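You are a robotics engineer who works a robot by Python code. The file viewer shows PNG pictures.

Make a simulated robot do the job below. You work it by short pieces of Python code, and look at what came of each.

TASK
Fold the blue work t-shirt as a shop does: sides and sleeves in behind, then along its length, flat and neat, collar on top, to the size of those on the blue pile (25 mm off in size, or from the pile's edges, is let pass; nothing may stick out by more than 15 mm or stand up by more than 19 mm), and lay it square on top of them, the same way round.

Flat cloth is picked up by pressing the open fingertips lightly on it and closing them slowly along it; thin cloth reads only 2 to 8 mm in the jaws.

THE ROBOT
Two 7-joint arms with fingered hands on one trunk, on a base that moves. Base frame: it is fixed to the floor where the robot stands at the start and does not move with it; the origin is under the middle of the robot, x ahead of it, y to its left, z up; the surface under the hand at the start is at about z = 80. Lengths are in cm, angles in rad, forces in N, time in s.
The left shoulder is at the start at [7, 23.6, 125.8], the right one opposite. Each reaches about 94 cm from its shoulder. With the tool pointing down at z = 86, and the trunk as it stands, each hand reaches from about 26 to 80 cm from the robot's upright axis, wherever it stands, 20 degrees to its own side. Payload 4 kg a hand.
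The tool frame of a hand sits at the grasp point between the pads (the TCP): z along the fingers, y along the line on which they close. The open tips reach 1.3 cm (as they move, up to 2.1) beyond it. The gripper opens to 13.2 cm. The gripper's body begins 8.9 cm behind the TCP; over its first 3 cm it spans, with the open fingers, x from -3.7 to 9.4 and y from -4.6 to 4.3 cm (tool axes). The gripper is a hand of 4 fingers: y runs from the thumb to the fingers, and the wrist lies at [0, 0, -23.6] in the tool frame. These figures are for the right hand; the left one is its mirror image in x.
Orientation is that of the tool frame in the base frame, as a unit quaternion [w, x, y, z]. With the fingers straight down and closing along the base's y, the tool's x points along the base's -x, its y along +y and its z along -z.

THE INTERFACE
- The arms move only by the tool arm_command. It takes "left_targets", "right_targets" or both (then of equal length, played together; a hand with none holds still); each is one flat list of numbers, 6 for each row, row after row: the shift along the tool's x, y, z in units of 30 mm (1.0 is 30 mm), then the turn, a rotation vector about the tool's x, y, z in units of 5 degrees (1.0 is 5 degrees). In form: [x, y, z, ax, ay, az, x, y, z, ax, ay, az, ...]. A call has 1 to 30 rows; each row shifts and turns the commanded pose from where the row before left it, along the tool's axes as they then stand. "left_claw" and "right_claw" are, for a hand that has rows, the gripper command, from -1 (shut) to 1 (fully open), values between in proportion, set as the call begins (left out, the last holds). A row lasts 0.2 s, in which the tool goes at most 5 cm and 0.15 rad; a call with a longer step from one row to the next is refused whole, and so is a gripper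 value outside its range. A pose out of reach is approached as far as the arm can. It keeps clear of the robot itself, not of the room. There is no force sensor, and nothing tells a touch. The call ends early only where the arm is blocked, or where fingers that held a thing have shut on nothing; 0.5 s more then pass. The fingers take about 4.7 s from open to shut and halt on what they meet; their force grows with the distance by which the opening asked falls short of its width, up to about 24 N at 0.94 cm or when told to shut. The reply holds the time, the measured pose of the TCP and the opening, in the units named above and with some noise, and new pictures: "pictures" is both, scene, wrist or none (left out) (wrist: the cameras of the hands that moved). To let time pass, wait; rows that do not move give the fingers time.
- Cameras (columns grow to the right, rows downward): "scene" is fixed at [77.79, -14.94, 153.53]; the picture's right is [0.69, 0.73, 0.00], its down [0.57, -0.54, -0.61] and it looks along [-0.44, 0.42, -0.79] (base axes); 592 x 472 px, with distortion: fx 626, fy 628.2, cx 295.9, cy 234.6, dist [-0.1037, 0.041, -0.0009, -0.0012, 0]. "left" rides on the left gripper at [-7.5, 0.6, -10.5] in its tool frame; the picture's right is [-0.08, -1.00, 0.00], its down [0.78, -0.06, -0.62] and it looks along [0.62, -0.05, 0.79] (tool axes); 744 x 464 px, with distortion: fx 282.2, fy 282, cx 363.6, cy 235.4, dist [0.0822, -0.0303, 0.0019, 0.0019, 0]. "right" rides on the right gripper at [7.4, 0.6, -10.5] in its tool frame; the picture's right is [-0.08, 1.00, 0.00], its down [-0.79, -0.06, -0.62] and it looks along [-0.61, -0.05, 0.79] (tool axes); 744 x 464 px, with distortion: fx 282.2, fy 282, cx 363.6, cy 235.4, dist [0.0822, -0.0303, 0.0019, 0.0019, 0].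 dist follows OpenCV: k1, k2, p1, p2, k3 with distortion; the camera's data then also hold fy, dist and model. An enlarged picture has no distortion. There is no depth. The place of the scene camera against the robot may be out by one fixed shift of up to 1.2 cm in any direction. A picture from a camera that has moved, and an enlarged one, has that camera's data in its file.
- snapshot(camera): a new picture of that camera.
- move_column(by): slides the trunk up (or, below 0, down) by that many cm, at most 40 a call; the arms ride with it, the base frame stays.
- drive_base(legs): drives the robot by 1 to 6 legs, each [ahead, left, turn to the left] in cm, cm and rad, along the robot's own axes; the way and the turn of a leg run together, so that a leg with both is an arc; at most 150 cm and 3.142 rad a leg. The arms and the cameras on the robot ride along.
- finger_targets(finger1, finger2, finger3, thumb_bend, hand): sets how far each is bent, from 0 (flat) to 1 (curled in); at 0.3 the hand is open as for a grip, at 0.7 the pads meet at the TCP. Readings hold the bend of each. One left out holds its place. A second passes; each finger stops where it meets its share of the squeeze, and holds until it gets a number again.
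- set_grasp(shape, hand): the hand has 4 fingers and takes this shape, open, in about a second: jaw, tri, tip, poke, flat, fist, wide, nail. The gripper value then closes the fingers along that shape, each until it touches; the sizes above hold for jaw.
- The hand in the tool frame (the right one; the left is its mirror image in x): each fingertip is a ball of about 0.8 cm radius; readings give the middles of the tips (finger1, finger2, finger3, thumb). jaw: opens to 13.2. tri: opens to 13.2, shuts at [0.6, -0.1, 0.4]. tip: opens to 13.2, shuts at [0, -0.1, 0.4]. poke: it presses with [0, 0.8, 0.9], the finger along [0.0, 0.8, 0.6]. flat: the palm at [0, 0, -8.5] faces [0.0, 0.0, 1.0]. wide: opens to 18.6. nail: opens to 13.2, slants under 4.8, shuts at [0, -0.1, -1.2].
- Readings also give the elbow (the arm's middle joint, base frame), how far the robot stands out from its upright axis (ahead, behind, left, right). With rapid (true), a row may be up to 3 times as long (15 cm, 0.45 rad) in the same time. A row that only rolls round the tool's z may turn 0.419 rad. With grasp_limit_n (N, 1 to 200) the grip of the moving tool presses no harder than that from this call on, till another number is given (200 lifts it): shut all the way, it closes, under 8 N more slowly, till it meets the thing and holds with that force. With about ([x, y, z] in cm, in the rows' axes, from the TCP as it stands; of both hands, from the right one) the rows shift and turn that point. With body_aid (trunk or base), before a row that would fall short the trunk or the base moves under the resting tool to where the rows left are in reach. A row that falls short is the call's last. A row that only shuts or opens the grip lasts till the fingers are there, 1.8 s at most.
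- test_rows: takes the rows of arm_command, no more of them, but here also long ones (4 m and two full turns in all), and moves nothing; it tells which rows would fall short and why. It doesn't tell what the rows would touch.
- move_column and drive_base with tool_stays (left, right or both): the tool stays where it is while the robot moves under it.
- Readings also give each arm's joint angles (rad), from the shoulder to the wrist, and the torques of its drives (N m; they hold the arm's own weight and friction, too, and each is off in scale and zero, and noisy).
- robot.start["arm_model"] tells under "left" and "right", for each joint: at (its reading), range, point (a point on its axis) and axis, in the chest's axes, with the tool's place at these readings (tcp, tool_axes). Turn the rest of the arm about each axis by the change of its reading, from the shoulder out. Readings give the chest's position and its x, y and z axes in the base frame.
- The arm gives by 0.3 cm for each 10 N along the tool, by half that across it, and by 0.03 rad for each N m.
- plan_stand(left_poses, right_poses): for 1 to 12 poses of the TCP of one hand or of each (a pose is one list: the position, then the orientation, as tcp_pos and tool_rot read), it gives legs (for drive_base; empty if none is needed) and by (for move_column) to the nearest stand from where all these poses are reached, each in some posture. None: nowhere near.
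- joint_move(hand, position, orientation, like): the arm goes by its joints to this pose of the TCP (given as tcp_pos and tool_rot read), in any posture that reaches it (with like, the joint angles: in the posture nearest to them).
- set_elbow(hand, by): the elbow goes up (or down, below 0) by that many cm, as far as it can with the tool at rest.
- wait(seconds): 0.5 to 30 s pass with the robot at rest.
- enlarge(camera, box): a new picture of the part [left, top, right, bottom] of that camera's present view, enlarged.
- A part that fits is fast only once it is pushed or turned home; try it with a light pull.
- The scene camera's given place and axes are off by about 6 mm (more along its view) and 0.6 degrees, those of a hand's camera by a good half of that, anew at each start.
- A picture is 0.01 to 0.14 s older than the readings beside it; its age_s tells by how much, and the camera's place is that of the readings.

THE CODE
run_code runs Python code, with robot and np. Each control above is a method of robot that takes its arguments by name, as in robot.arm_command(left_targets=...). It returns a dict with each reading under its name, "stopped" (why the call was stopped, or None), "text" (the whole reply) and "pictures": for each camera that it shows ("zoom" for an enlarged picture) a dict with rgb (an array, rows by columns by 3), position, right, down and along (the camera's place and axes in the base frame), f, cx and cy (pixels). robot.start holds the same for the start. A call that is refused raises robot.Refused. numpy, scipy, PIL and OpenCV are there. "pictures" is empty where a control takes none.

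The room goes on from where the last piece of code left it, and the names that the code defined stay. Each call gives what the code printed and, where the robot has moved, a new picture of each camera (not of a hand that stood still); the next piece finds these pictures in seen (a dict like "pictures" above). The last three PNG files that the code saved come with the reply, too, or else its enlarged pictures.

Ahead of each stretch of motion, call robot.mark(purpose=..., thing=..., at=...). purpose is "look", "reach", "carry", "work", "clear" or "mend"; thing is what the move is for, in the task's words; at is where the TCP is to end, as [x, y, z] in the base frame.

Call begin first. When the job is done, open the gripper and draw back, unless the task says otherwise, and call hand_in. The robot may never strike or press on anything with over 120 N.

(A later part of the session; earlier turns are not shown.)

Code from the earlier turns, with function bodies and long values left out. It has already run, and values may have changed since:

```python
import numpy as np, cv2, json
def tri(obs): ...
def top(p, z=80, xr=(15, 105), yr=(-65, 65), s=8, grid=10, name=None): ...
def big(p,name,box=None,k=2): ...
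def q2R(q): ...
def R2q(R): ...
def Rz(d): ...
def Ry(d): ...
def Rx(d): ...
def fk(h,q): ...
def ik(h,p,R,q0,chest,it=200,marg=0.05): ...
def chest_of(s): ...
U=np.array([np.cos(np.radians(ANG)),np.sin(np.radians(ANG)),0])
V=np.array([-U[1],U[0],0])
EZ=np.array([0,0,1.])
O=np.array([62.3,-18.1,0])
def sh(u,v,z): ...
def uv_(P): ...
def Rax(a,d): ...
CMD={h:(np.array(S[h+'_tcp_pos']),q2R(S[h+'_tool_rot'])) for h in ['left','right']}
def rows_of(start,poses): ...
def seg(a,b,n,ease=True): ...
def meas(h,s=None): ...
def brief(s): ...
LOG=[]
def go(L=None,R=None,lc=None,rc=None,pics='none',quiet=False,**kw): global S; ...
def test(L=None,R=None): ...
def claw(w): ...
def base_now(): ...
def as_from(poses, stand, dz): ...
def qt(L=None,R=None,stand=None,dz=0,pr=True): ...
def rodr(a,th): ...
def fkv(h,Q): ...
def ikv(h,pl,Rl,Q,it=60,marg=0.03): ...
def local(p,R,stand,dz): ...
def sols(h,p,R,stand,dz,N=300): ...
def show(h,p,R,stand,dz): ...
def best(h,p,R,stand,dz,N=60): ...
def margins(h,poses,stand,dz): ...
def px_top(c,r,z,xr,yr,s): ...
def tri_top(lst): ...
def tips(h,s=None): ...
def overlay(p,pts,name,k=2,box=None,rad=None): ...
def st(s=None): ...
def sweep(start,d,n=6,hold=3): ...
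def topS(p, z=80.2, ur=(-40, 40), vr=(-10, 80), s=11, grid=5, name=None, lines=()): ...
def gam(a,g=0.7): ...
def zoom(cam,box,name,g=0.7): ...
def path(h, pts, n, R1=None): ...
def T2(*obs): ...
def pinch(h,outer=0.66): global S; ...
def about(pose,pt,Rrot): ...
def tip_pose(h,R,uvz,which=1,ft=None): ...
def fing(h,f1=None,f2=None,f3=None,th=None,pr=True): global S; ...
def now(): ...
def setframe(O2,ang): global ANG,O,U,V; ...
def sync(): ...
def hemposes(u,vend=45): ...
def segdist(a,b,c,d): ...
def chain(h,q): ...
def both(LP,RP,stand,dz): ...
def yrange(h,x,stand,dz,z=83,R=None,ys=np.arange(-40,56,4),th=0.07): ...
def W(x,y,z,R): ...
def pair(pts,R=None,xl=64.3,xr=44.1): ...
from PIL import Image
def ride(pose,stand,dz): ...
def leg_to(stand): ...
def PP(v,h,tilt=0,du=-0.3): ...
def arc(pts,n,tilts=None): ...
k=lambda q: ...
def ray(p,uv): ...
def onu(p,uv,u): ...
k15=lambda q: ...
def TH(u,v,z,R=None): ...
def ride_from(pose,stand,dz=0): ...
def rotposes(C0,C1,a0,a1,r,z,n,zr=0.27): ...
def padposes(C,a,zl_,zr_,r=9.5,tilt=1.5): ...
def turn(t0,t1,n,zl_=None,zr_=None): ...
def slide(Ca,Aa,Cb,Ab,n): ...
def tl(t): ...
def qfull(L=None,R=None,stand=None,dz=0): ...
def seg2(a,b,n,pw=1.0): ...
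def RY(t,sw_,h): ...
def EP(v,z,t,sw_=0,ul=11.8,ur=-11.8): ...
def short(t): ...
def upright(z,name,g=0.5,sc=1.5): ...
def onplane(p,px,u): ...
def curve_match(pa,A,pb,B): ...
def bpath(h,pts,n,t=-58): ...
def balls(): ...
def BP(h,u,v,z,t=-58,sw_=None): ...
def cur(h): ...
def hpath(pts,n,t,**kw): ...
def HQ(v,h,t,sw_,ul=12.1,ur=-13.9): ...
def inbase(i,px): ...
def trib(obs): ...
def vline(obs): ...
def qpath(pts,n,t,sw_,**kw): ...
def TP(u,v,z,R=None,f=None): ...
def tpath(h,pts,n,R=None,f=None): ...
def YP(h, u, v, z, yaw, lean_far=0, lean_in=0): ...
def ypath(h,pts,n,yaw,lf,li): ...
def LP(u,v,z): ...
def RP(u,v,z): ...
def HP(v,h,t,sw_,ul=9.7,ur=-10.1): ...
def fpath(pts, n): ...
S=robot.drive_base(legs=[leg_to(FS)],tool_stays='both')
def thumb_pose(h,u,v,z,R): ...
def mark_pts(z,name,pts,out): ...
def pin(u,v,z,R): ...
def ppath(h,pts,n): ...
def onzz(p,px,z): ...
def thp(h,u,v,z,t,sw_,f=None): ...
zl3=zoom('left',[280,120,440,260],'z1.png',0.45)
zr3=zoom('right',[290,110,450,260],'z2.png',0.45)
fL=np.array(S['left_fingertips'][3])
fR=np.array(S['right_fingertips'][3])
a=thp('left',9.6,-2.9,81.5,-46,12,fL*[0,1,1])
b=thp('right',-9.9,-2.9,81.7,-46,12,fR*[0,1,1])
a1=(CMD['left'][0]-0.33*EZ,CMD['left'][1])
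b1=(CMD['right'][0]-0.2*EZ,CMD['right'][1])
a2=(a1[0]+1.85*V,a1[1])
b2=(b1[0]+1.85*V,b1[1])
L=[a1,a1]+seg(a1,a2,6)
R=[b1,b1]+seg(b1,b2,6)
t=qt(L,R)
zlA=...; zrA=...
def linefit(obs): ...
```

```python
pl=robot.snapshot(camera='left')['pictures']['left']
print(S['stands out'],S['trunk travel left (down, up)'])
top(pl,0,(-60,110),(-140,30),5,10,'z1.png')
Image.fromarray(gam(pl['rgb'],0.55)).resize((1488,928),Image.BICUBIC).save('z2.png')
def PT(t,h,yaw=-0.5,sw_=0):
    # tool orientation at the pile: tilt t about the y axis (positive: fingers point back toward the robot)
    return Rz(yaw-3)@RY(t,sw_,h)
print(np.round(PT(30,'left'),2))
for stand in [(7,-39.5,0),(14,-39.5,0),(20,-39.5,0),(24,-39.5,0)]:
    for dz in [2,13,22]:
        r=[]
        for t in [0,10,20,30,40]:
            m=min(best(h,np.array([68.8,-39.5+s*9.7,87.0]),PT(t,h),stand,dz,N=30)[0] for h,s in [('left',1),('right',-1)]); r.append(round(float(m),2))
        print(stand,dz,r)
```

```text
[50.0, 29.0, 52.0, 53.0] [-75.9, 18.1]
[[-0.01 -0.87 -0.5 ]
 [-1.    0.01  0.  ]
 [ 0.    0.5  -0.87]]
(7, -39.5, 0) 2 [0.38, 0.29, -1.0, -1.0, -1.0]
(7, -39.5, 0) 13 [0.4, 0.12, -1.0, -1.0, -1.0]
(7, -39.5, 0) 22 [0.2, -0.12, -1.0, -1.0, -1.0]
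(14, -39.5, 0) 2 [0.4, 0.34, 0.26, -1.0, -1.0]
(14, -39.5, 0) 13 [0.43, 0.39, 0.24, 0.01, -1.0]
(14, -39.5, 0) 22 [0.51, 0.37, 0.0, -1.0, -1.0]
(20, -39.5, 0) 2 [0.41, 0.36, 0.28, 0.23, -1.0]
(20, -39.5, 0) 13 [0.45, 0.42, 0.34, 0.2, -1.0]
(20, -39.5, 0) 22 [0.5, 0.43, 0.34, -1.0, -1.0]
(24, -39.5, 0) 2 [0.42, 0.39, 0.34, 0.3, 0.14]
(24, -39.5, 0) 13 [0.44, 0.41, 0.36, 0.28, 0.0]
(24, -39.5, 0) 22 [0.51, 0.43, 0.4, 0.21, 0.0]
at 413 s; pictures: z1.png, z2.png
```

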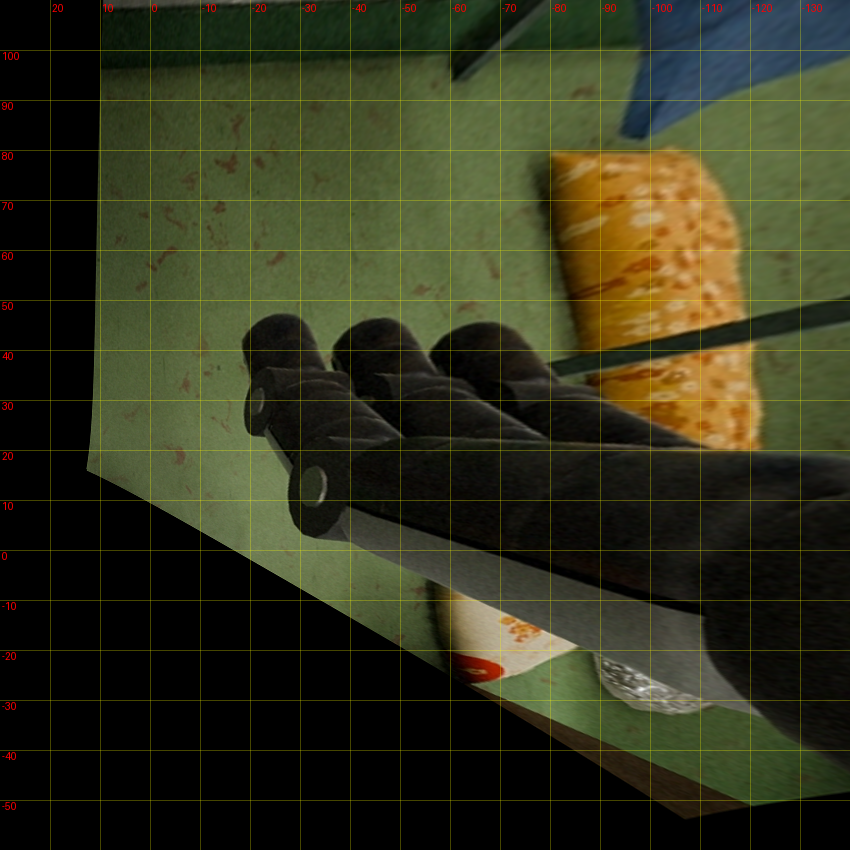

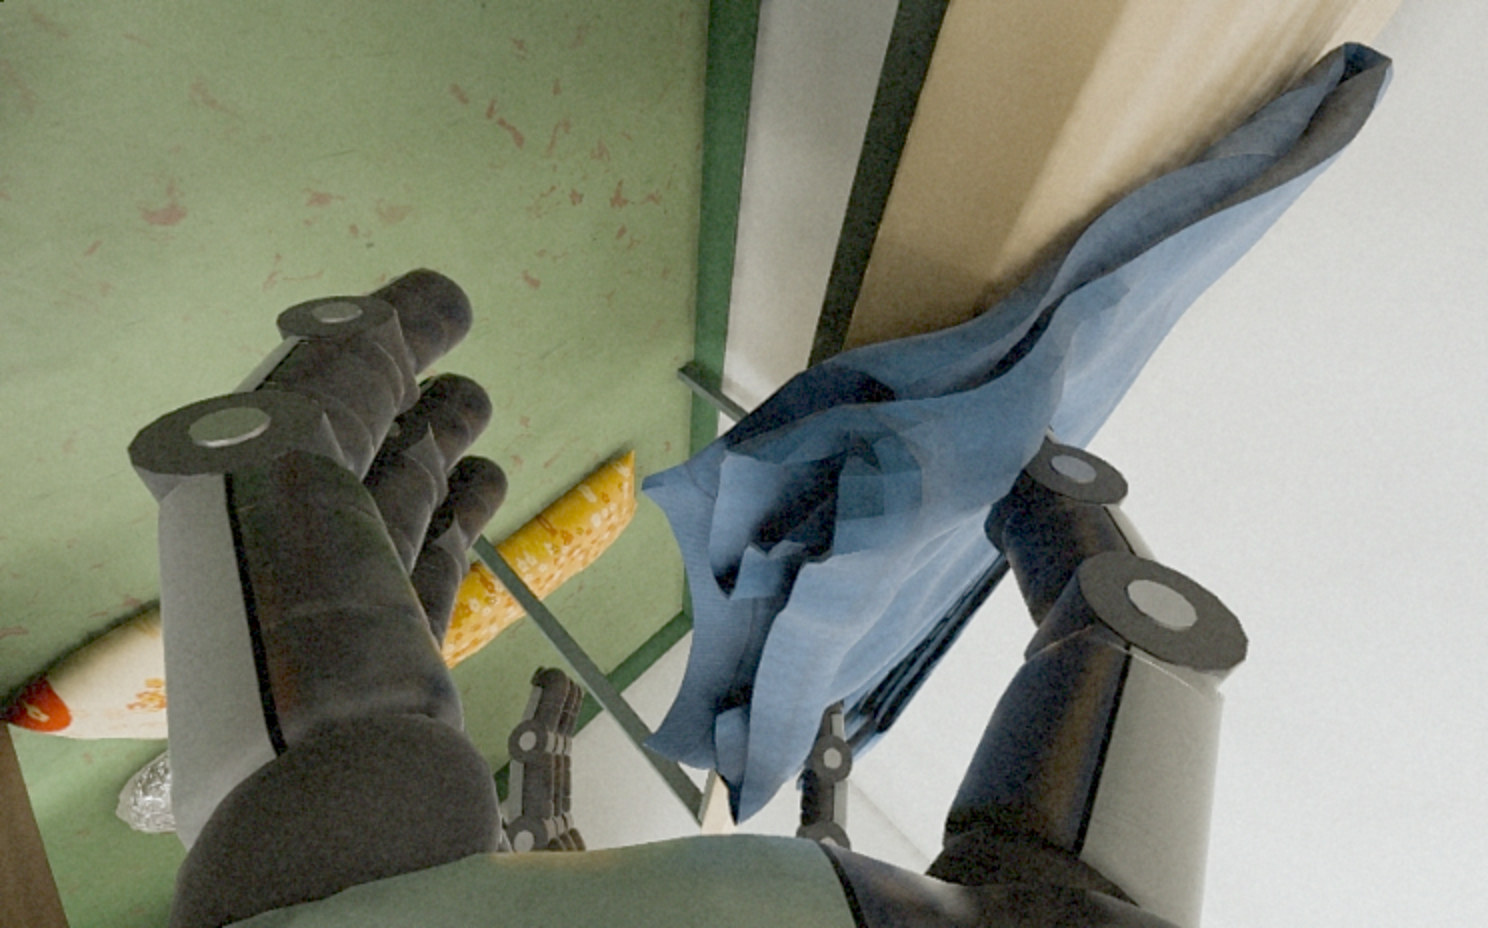

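```python
def PP(x,z,t,yc=-39.5,half=9.7,yaw=-0.5,sw_=0):
    out=[]
    for h,s in [('left',1),('right',-1)]:
        R=PT(t,h,yaw,sw_); out.append((np.array([x,yc,z])+s*half*Rz(yaw)[:,1]-R@np.array([0,0,0.3]),R))
    return out
poses=[PP(37,113,0),PP(47,105,5),PP(68.4,86.6,22),PP(74,89,20)]
import itertools,time
t0=time.time(); res=[]
for sx,sy,hd,dz in itertools.product([4,10,16,21],[-27,-18],[0,-12,-25],[13,20]):
    m=[]
    for (a,b) in poses:
        m.append(min(best('left',a[0],a[1],(sx,sy,hd),dz,N=16)[0],best('right',b[0],b[1],(sx,sy,hd),dz,N=16)[0]))
    res.append((sx,sy,hd,dz,*np.round(m,2)))
    if time.time()-t0>200: break
for r in res: print(r[:4],[float(x) for x in r[4:]])
```

```text
(4, -27, 0, 13) [-1.0, 0.33, -1.0, -1.0]
(4, -27, 0, 20) [-1.0, 0.33, -1.0, -1.0]
(4, -27, -12, 13) [0.12, 0.34, -1.0, -1.0]
(4, -27, -12, 20) [0.16, 0.39, -1.0, -1.0]
(4, -27, -25, 13) [-1.0, 0.33, -1.0, -1.0]
(4, -27, -25, 20) [0.03, 0.38, -1.0, -1.0]
(4, -18, 0, 13) [-1.0, 0.23, -1.0, -1.0]
(4, -18, 0, 20) [0.03, 0.18, -1.0, -1.0]
(4, -18, -12, 13) [0.15, 0.32, -1.0, -1.0]
(4, -18, -12, 20) [0.18, 0.36, -1.0, -1.0]
(4, -18, -25, 13) [0.24, 0.34, -1.0, -1.0]
(4, -18, -25, 20) [0.28, 0.36, -1.0, -1.0]
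(10, -27, 0, 13) [-1.0, 0.21, -1.0, -1.0]
(10, -27, 0, 20) [-1.0, 0.3, -1.0, -1.0]
(10, -27, -12, 13) [-1.0, 0.22, -1.0, -1.0]
(10, -27, -12, 20) [-1.0, 0.34, -1.0, -1.0]
(10, -27, -25, 13) [-1.0, 0.18, -1.0, -1.0]
(10, -27, -25, 20) [-1.0, 0.28, -1.0, -1.0]
(10, -18, 0, 13) [-1.0, 0.14, -1.0, -1.0]
(10, -18, 0, 20) [-1.0, 0.19, -1.0, -1.0]
(10, -18, -12, 13) [-1.0, 0.33, -1.0, -1.0]
(10, -18, -12, 20) [-1.0, 0.27, -1.0, -1.0]
(10, -18, -25, 13) [0.12, 0.3, -1.0, -1.0]
(10, -18, -25, 20) [0.17, 0.38, -1.0, -1.0]
(16, -27, 0, 13) [-1.0, 0.01, 0.0, -1.0]
(16, -27, 0, 20) [-1.0, 0.12, -0.12, -1.0]
(16, -27, -12, 13) [-1.0, 0.18, 0.0, 0.12]
(16, -27, -12, 20) [-1.0, 0.26, 0.11, -1.0]
(16, -27, -25, 13) [-1.0, 0.05, -1.0, -1.0]
(16, -27, -25, 20) [-1.0, 0.16, -1.0, -1.0]
(16, -18, 0, 13) [-1.0, 0.05, -1.0, -1.0]
(16, -18, 0, 20) [-1.0, 0.16, -1.0, -1.0]
(16, -18, -12, 13) [-1.0, 0.2, 0.0, -1.0]
(16, -18, -12, 20) [-1.0, 0.28, -1.0, -1.0]
(16, -18, -25, 13) [-1.0, 0.29, -1.0, -1.0]
(16, -18, -25, 20) [-1.0, 0.38, -1.0, -1.0]
(21, -27, 0, 13) [-1.0, -1.0, 0.19, 0.05]
(21, -27, 0, 20) [-1.0, -1.0, 0.02, -1.0]
(21, -27, -12, 13) [-1.0, 0.01, 0.27, 0.15]
(21, -27, -12, 20) [-1.0, 0.12, 0.16, 0.0]
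(21, -27, -25, 13) [-1.0, -1.0, 0.03, 0.0]
(21, -27, -25, 20) [-1.0, 0.07, 0.0, -1.0]
(21, -18, 0, 13) [-1.0, -1.0, -1.0, -1.0]
(21, -18, 0, 20) [-1.0, 0.02, -1.0, -1.0]
(21, -18, -12, 13) [-1.0, 0.04, 0.23, 0.06]
(21, -18, -12, 20) [-1.0, 0.15, 0.08, 0.0]
(21, -18, -25, 13) [-1.0, 0.22, 0.08, 0.1]
(21, -18, -25, 20) [-1.0, 0.31, 0.0, -1.0]
at 413 s; pictures: none, as the robot has not moved
```

```python
robot.mark(purpose='reach',thing='shoulders of the folded blue work t-shirt',at=[float(x) for x in sh(0,1,82.5)])
o={}
for h in ['left','right']:
    p0,R0=CMD[h]; u0,v0=uv_(p0)
    o[h]=path(h,[(u0,v0+0.15,p0[2]+1.4),(u0,v0+1.2,p0[2]+2.3),(u0,v0+2.7,p0[2]+2.4)],7)
t=qt(o['left'],o['right'])
if 'every row' in t:
    go(o['left'],o['right'],quiet=True)
    fing('left',0.33,0.69,0.33,0.12); fing('right',0.33,0.69,0.33,0.12); balls()
    zlA=zoom('left',[280,140,560,430],'z2.png',0.45); zrA=zoom('right',[180,140,460,430],'z3.png',0.45)
```

```text
(np.float64(-22.3), np.float64(7.01), np.float64(3.437746770784939)) 0 every row is in reach
left t 415.6 [0.33, 0.58, 0.33, 0.33] [[-2.3, 6.91, 0.51], [-0.05, 2.68, 0.7], [2.32, 6.8, 0.51], [0.1, -8.04, 0.09]] None
right t 416.9 [0.33, 0.6, 0.33, 0.33] [[2.24, 6.88, 0.59], [-0.02, 2.29, 0.7], [-2.28, 6.96, 0.65], [0.01, -8.06, 0.06]] None
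left [[11.96, 10.51, 73.39], [9.77, 6.7, 77.92], [7.44, 11.13, 74.14], [9.94, 0.47, 85.96]]
right [[-12.03, 10.43, 73.57], [-9.79, 7.51, 77.12], [-7.6, 11.13, 74.12], [-9.93, 0.77, 85.0]]
at 417 s; pictures: scene, right, left, z2.png, z3.png
```

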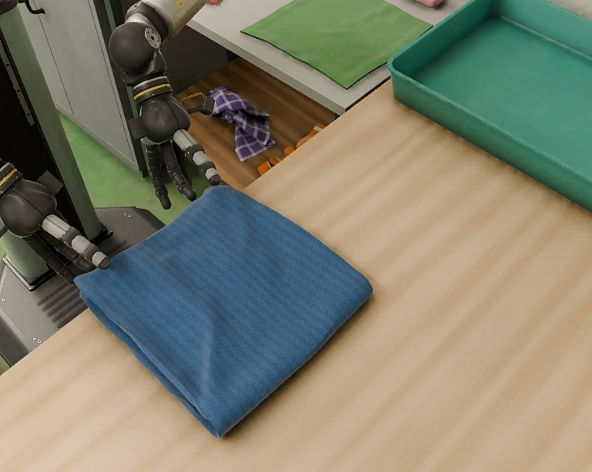

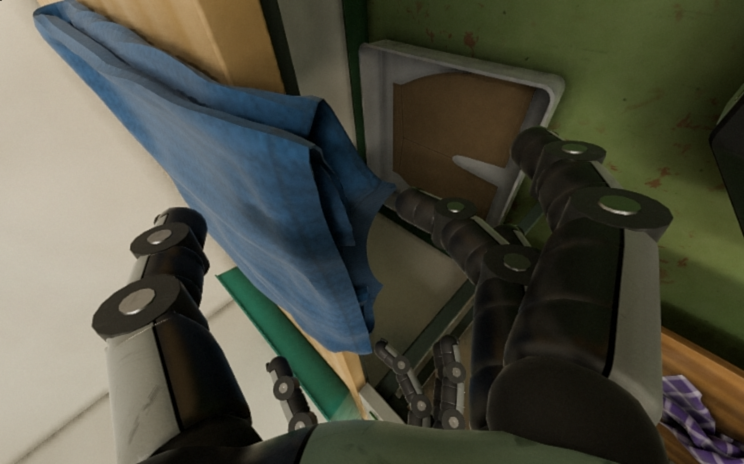

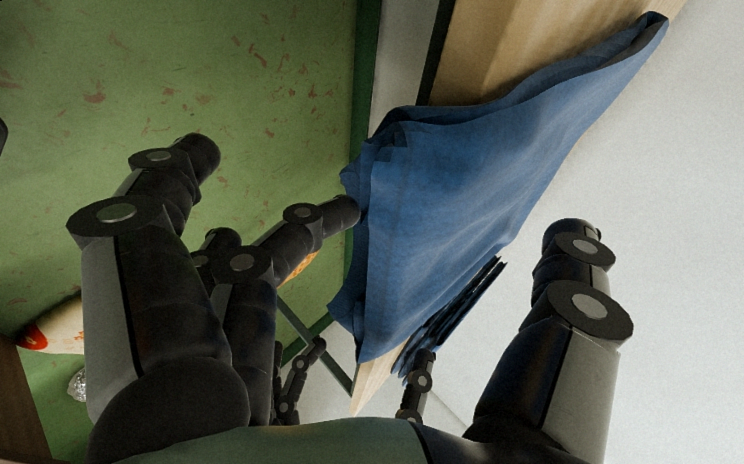

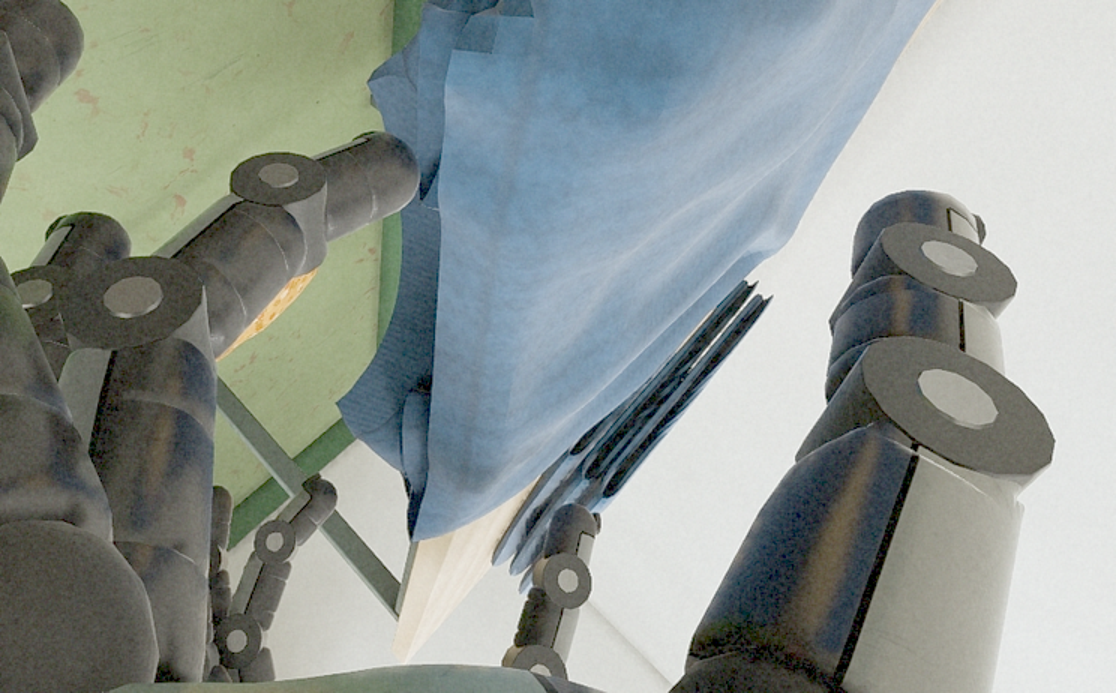

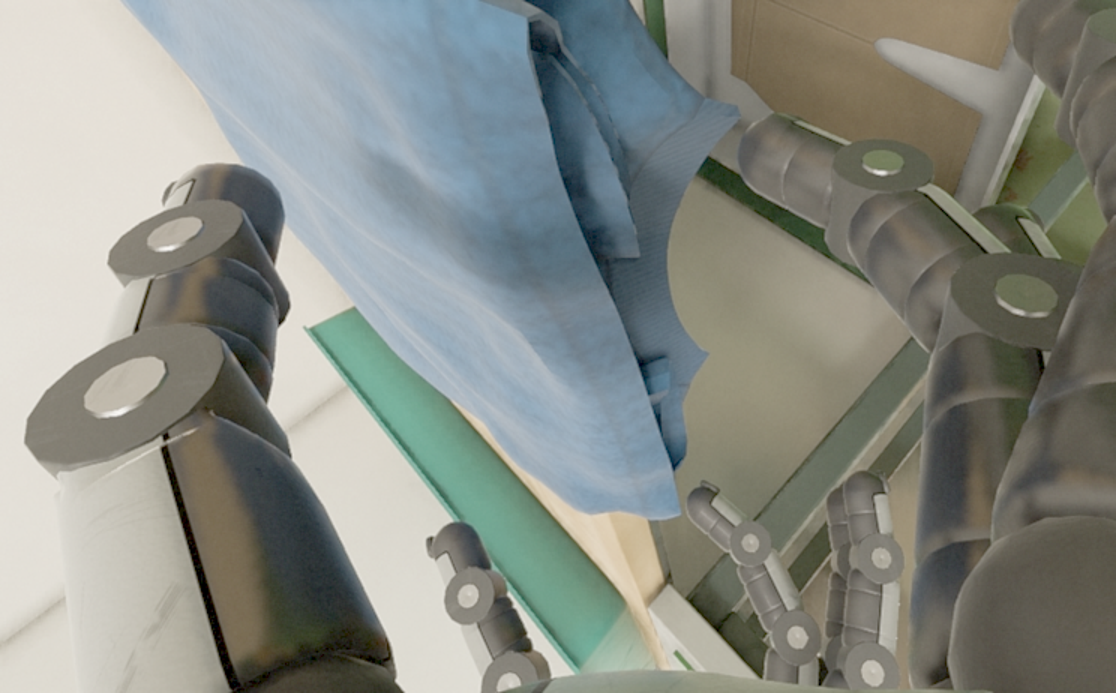

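```python
print('L tip',T2((zlA,(368,80)),(zrA,(710,352))),'L base',T2((zlA,(392,55)),(zrA,(688,392))))
print('R tip',T2((zlA,(338,403)),(zrA,(740,113))),'R base',T2((zlA,(358,440)),(zrA,(708,98))))
pl=robot.snapshot(camera='left'); print(pl['left_fingertips'],pl['left_bend'],pl['right_fingertips'],pl['right_bend']) if 'left_fingertips' in pl else print(pl.keys())
zl5=zoom('left',[320,80,480,220],'z2.png',0.45); zr5=zoom('right',[260,80,420,220],'z3.png',0.45)
```

```text
L tip (array([ 7.36,  2.54, 73.55]), array([0.35, 0.35])) L base (array([ 8.97,  2.68, 74.89]), array([0.57, 0.57]))
R tip (array([-7.92,  4.67, 74.32]), array([0.35, 0.35])) R base (array([-9.31,  4.78, 75.65]), array([0.31, 0.31]))
dict_keys(['stopped', 'text', 'taken', 'pictures'])
at 417 s; pictures: z2.png, z3.png
```

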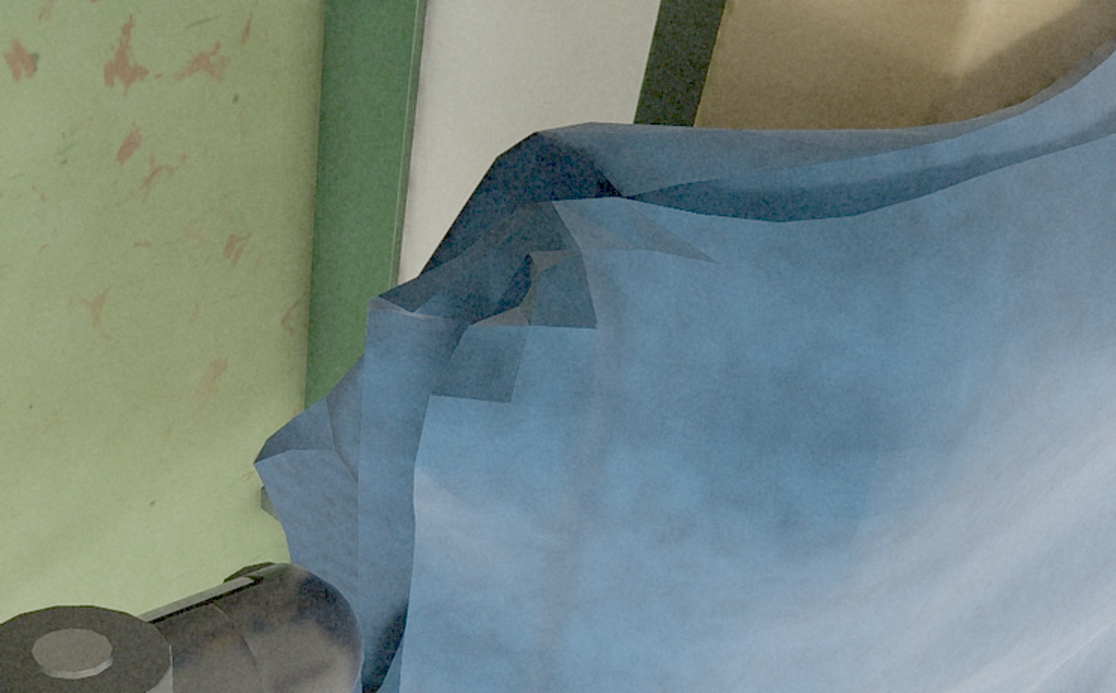

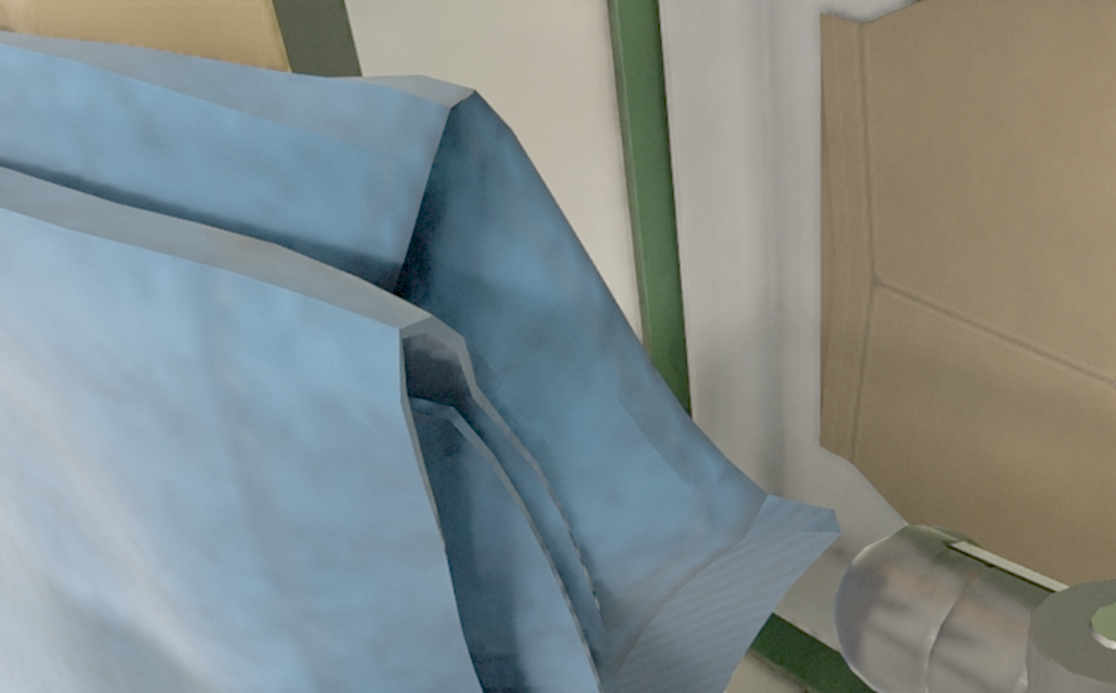

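```python
f58=np.array([0,-2.9,0.42]); TT,SW_=-53,17
UL,UR=9.7,-9.9
a=thp('left',UL,4.8,85.4,TT,SW_,f58); b=thp('right',UR,5.2,85.4,TT,SW_,f58)
L=seg(CMD['left'],a,6); R=seg(CMD['right'],b,6)
a2=thp('left',UL,-0.95,81.25,TT,SW_,f58); b2=thp('right',UR,-1.25,81.6,TT,SW_,f58)
t=qt(L+seg(a,a2,6),R+seg(b,b2,6))
if 'every row' in t:
    go(L,R,quiet=True); print(S['left_fingertips'],S['left_bend'])
    fing('left',0.25,0.22,0.25,0.58); fing('right',0.25,0.22,0.25,0.58)
    o={}
    for h,e in [('left',a2),('right',b2)]:
        ue,ve=uv_(e[0]); o[h]=path(h,[(ue,ve+2.6,e[0][2]+3.9),(ue,ve+0.4,e[0][2]+3.0),(ue,ve,e[0][2]+2.3)],8)
    go(o['left'],o['right'],quiet=True); balls(); print(S['left_fingertips'],S['right_fingertips'])
```

```text
(np.float64(-22.3), np.float64(7.01), np.float64(3.437746770784939)) 0 every row is in reach
[[-2.3, 6.91, 0.51], [-0.07, 1.0, 0.57], [2.32, 6.8, 0.51], [0.0, -9.11, -0.54]] [0.33, 0.69, 0.33, 0.25]
left t 419.8 [0.26, 0.43, 0.25, 0.34] [[-2.38, 7.89, 0.25], [0.01, 5.1, 1.05], [2.29, 7.89, 0.3], [0.03, -5.8, 0.83]] None
right t 421.1 [0.25, 0.41, 0.25, 0.33] [[2.3, 7.97, 0.3], [0.02, 5.53, 0.8], [-2.29, 7.87, 0.3], [0.08, -5.95, 0.94]] None
left [[12.14, 5.11, 74.48], [9.93, 6.01, 74.66], [7.66, 6.16, 75.28], [9.93, -0.51, 83.42]]
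right [[-12.07, 4.81, 74.79], [-9.88, 5.56, 75.08], [-7.68, 5.82, 75.68], [-9.84, -1.23, 83.84]]
[[-2.38, 7.89, 0.25], [-0.03, 8.29, 0.11], [2.29, 7.89, 0.3], [0.01, -2.63, 0.06]] [[2.3, 7.97, 0.3], [-0.02, 8.19, 0.2], [-2.29, 7.87, 0.3], [-0.03, -2.89, 0.37]]
at 423 s; pictures: scene, right, left
```

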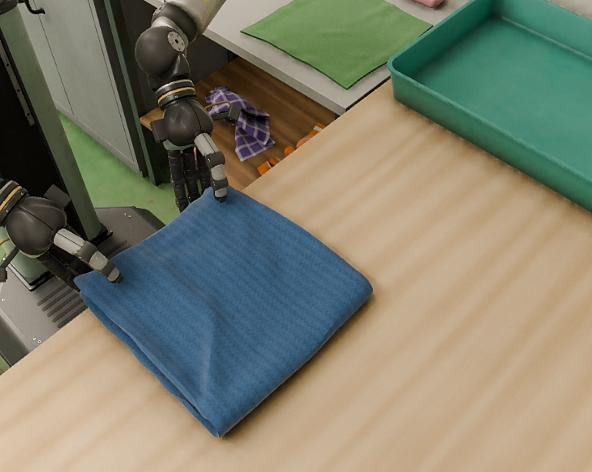

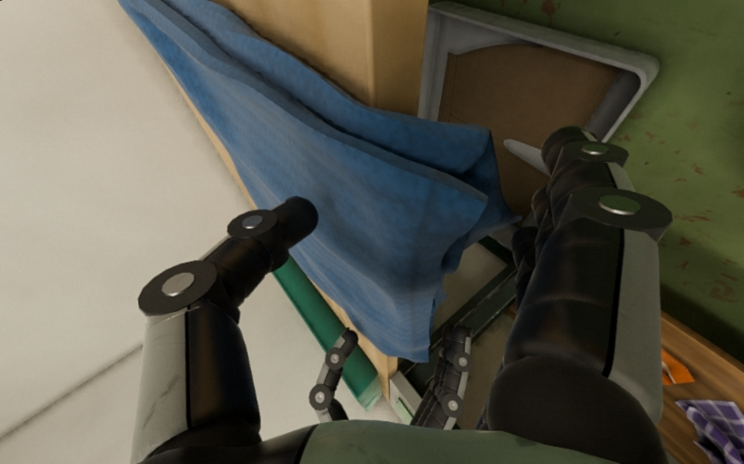

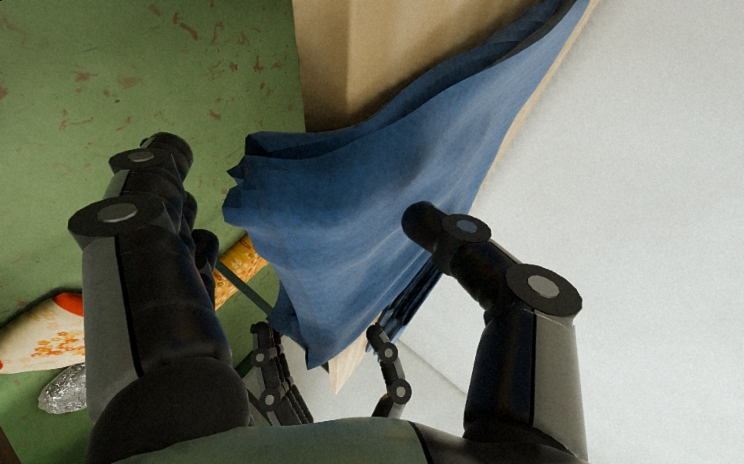

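```python
a2=(a2[0]-0.1*V+0.1*EZ,a2[1])
L=seg(CMD['left'],a2,5); R=seg(CMD['right'],b2,5)
st(); go(L,R,quiet=True); st(); balls()
zlA=zoom('left',[180,100,460,400],'z2.png',0.45); zrA=zoom('right',[290,100,570,400],'z3.png',0.45)
```

```text
left cmd z 81.48 z 81.35 tips z [74.48 74.66 75.28 83.42] ft [ 7.89  0.25  8.29  0.11  7.89  0.3  -2.63  0.06] w 9.25 tq [15.05, 4.51, 3.69, 8.55, 1.1, 0.47, 0.06]
right cmd z 81.83 z 81.74 tips z [74.79 75.08 75.68 83.84] ft [ 7.97  0.3   8.19  0.2   7.87  0.3  -2.89  0.37] w 9.65 tq [11.02, 2.43, 5.76, 7.24, 1.05, 0.43, 0.05]
left cmd z 79.28 z 79.28 tips z [72.41 72.59 73.21 81.43] ft [ 7.89  0.25  8.29  0.11  7.89  0.3  -2.74  0.09] w 9.38 tq [14.92, 3.89, 3.55, 7.29, 0.85, 0.24, 0.06]
right cmd z 79.53 z 79.55 tips z [72.57 72.87 73.47 81.82] ft [ 7.97  0.3   8.19  0.2   7.87  0.3  -2.91  0.11] w 9.59 tq [8.81, 1.84, 4.2, 5.71, 0.68, 0.08, 0.03]
left [[12.07, 5.16, 72.41], [9.86, 6.05, 72.59], [7.59, 6.2, 73.21], [9.78, -0.54, 81.43]]
right [[-12.01, 4.84, 72.57], [-9.82, 5.6, 72.87], [-7.63, 5.86, 73.47], [-9.92, -0.97, 81.82]]
at 425 s; pictures: scene, right, left, z2.png, z3.png
```

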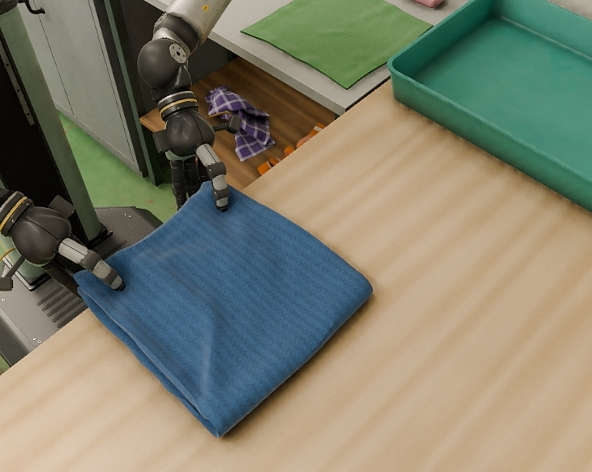

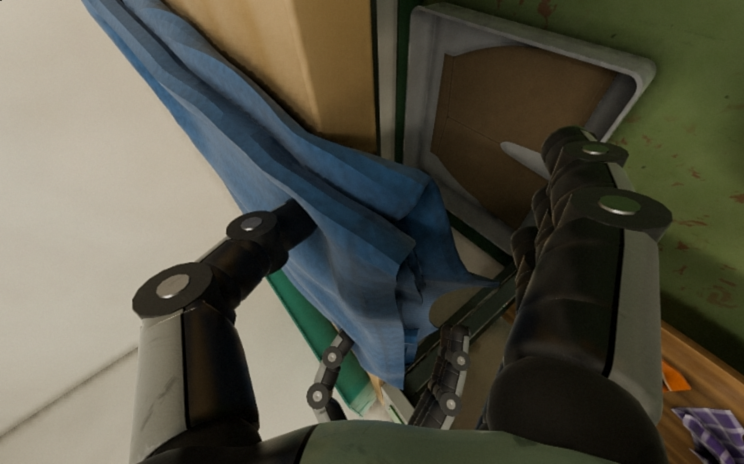

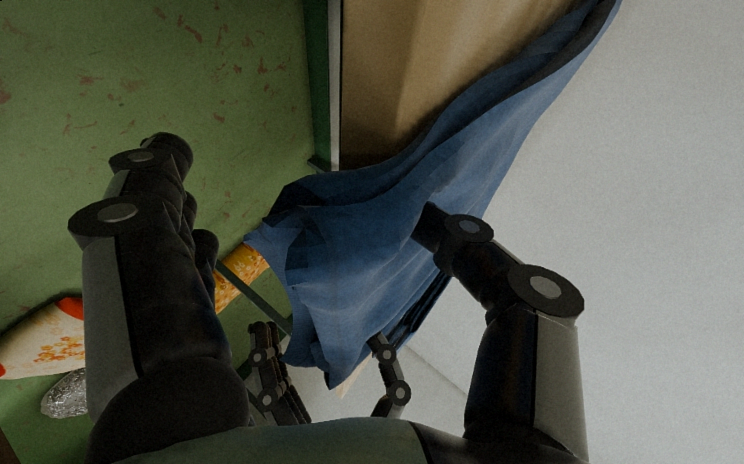

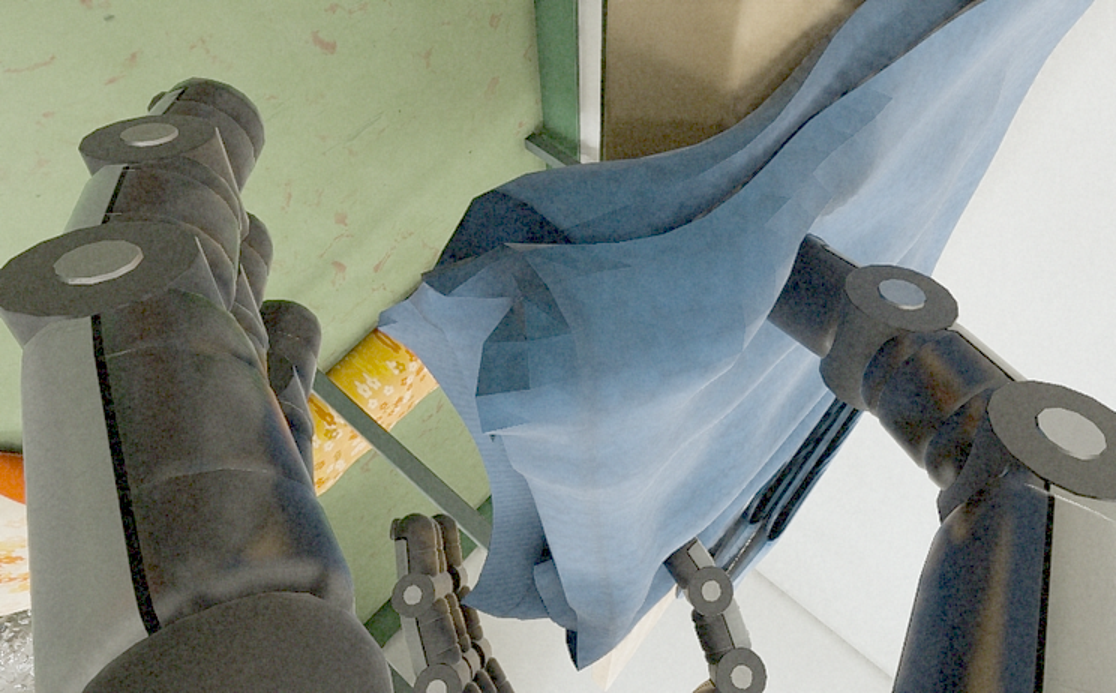

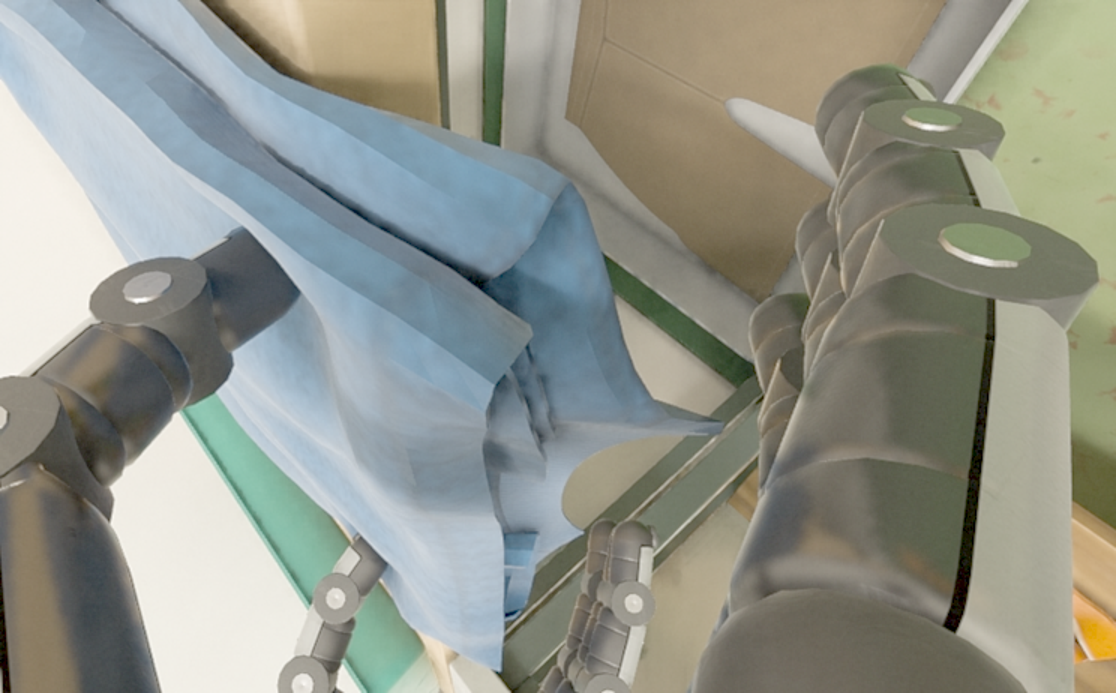

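```python
print('R tip',T2((zlA,(462,603)),(zrA,(722,430))),'R base',T2((zlA,(500,617)),(zrA,(655,402))))
print('L tip',T2((zlA,(378,325)),(zrA,(585,530))),'L base',T2((zlA,(410,297)),(zrA,(550,550))))
print('L tip on u=7.5',onplane(zlA,(378,325),7.5),'L base on u=9',onplane(zlA,(410,297),9.0),'L edge',onplane(zlA,(445,250),10.8), 'L corner',onplane(zlA,(495,190),13.6))
print('R edge',onplane(zrA,(625,350),-10.3),onplane(zrA,(605,265),-12),'corner',onplane(zrA,(570,182),-14))
for h in ['left','right']:
    p,R=meas(h)
    print(h,[np.round(np.r_[uv_(p+R@np.array([0,y,0.7]))[1],(p+R@np.array([0,y,0.7]))[2]],1).tolist() for y in (7,6,5,4,3,2,1)])
```

```text
R tip (array([-7.3 ,  6.48, 75.91]), array([0.22, 0.22])) R base (array([-8.73,  5.67, 77.14]), array([0.41, 0.41]))
L tip (array([ 7.72,  4.33, 74.54]), array([0.25, 0.25])) L base (array([ 9.33,  3.86, 75.71]), array([0.34, 0.34]))
L tip on u=7.5 [ 7.5   4.51 74.3 ] L base on u=9 [ 9.    4.06 75.32] L edge [10.8   3.59 76.3 ] L corner [13.6   3.71 78.17]
R edge [-10.3    4.62  77.77] [-12.     3.91  77.87] corner [-14.     3.59  78.63]
left [[4.8, 73.3], [4.2, 74.1], [3.6, 74.9], [3.0, 75.7], [2.4, 76.5], [1.8, 77.3], [1.2, 78.1]]
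right [[4.5, 73.5], [3.9, 74.3], [3.3, 75.1], [2.7, 75.9], [2.1, 76.7], [1.5, 77.5], [0.9, 78.3]]
at 425 s; pictures: none, as the robot has not moved
```

```python
def cam_at(h,s):
    p0=robot.snapshot(camera=h)['pictures'][h]; pn,Rn=meas(h); p,R=meas(h,s); T=R@Rn.T
    c=dict(p0); c['position']=p+T@(np.array(p0['position'])-pn)
    for k in ('right','down','along'): c[k]=T@np.array(p0[k])
    return c
def onpl(p,px,u):
    c=np.array(p['position']); d=ray(p,px)[0]; t=(u-(c-O)@U)/(d@U); X=c+t*d; return np.round(np.r_[uv_(X),X[2]],2)
for i in range(len(LOG)-12,len(LOG)): print(i,LOG[i]['time_s'])
i413=[i for i in range(len(LOG)) if abs(LOG[i]['time_s']-413)<1.2][0]; i410=[i for i in range(len(LOG)) if abs(LOG[i]['time_s']-410)<1.0][0]
c=cam_at('left',LOG[i413]); print('413',onpl(c,(321,243),7.5),onpl(c,(345,231),9.0))
c=cam_at('left',LOG[i410]); print('410',onpl(c,(319,257),7.5))
c=cam_at('right',LOG[i413]); print('413 R',onpl(c,(409,270),-7.7),onpl(c,(380,264),-9.1))
zl5=zoom('left',[225,140,385,300],'z2.png',0.4); zr5=zoom('right',[370,320,460,400],'z3.png',0.4)
```

```text
154 401.6
155 408.0
156 409.7
157 411.8
158 414.4
159 415.6
160 416.9
161 418.6
162 419.8
163 421.1
164 423.2
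165 424.8
413 [ 7.5   4.61 74.89] [ 9.    4.02 76.04]
410 [ 7.5   3.56 75.79]
413 R [-7.7   5.74 76.52] [-9.1   5.17 77.86]
at 425 s; pictures: z2.png, z3.png
```

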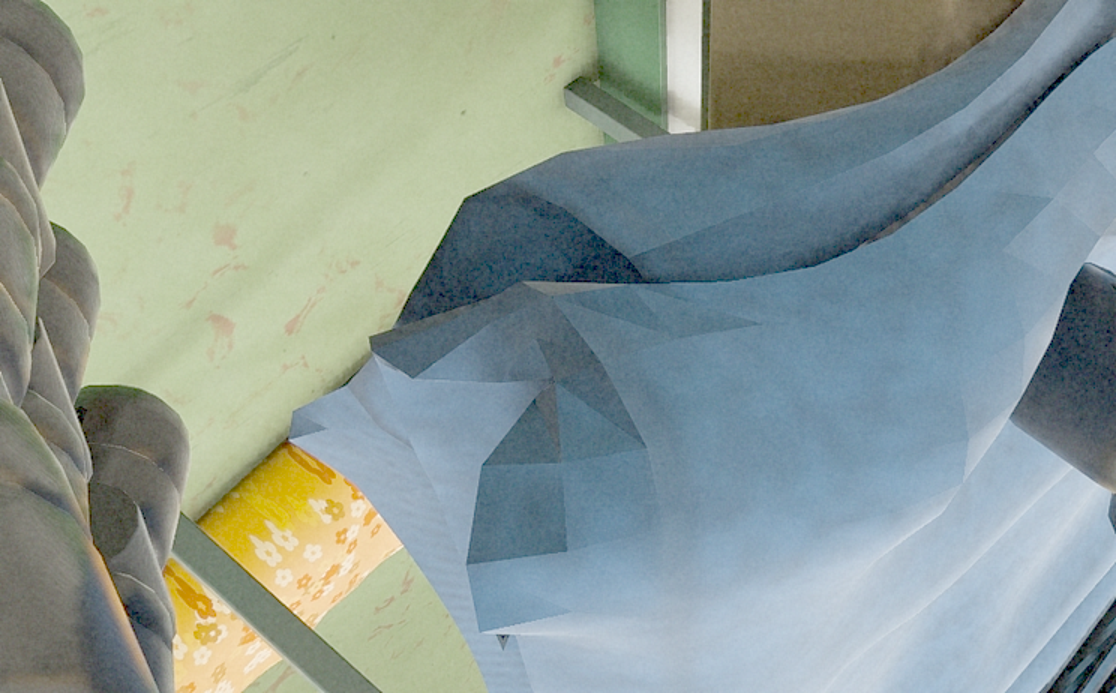

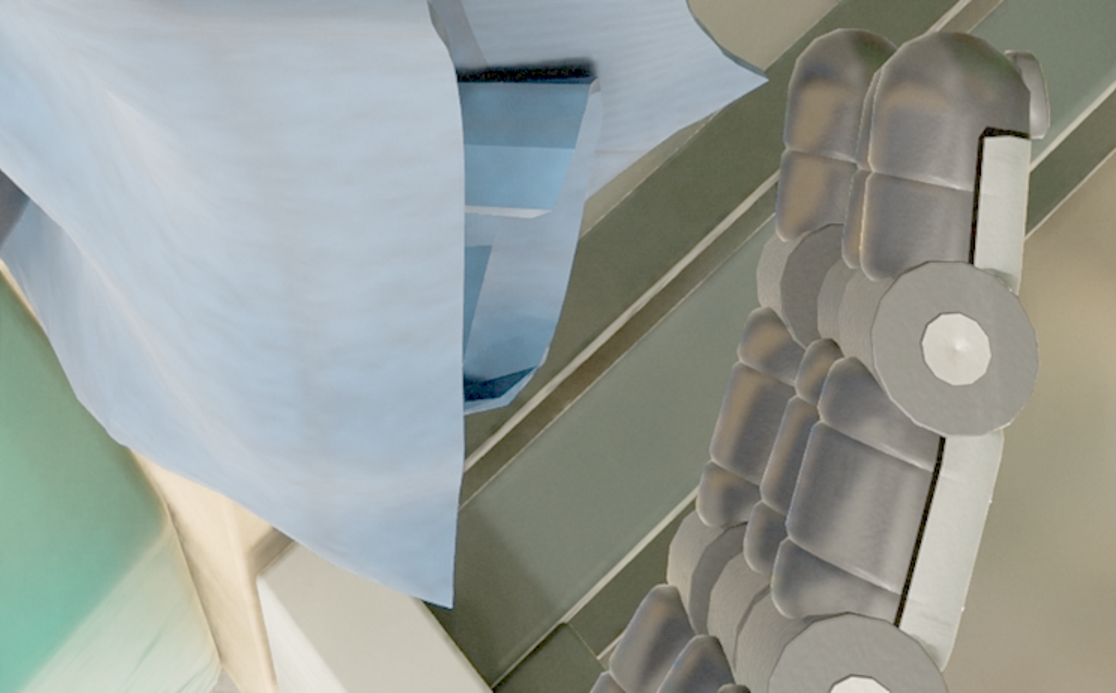

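```python
p0,R0=CMD['left']; u0,v0=uv_(p0)
L=path('left',[(u0,v0+0.3,p0[2]+1.6),(u0,v0+2.5,p0[2]+2.7),(u0+0.1,v0+6.0,p0[2]+2.6)],8,RY(-57,20,'left'))
t=qt(L,None)
if 'every row' in t:
    go(L,None,quiet=True)
    fing('left',0.25,0.69,0.25,0.0); fing('right',None,0.69,None,None)
    S=robot.wait(seconds=1.5); LOG.append(S); balls(); print(S['left_fingertips'],S['right_fingertips'],S['left_bend'],S['right_bend'])
    zlA=zoom('left',[270,100,500,420],'z2.png',0.45); zrA=zoom('right',[290,100,570,400],'z3.png',0.45)
```

```text
(np.float64(-22.31), np.float64(7.01), np.float64(3.437746770784939)) 0 every row is in reach
left t 428.7 [0.26, 0.5, 0.25, 0.35] [[-2.38, 7.89, 0.25], [0.0, 3.98, 1.11], [2.29, 7.89, 0.3], [0.02, -7.39, 0.0]] None
right t 430.0 [0.25, 0.52, 0.25, 0.56] [[2.3, 7.97, 0.3], [-0.01, 3.6, 1.05], [-2.29, 7.87, 0.3], [0.01, -2.98, 0.17]] None
left [[12.15, 10.48, 74.69], [9.79, 7.22, 80.79], [7.74, 11.77, 75.53], [10.37, 2.53, 90.32]]
right [[-12.03, 4.91, 72.53], [-9.75, 1.07, 78.4], [-7.64, 5.93, 73.42], [-9.81, -1.18, 81.9]]
[[-2.38, 7.89, 0.25], [0.05, 1.0, 0.49], [2.29, 7.89, 0.3], [-0.05, -9.55, -0.9]] [[2.3, 7.97, 0.3], [-0.01, 0.97, 0.55], [-2.29, 7.87, 0.3], [-0.05, -3.18, 0.26]] [0.26, 0.69, 0.25, 0.31] [0.25, 0.69, 0.25, 0.56]
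at 432 s; pictures: scene, left, z2.png, z3.png
```

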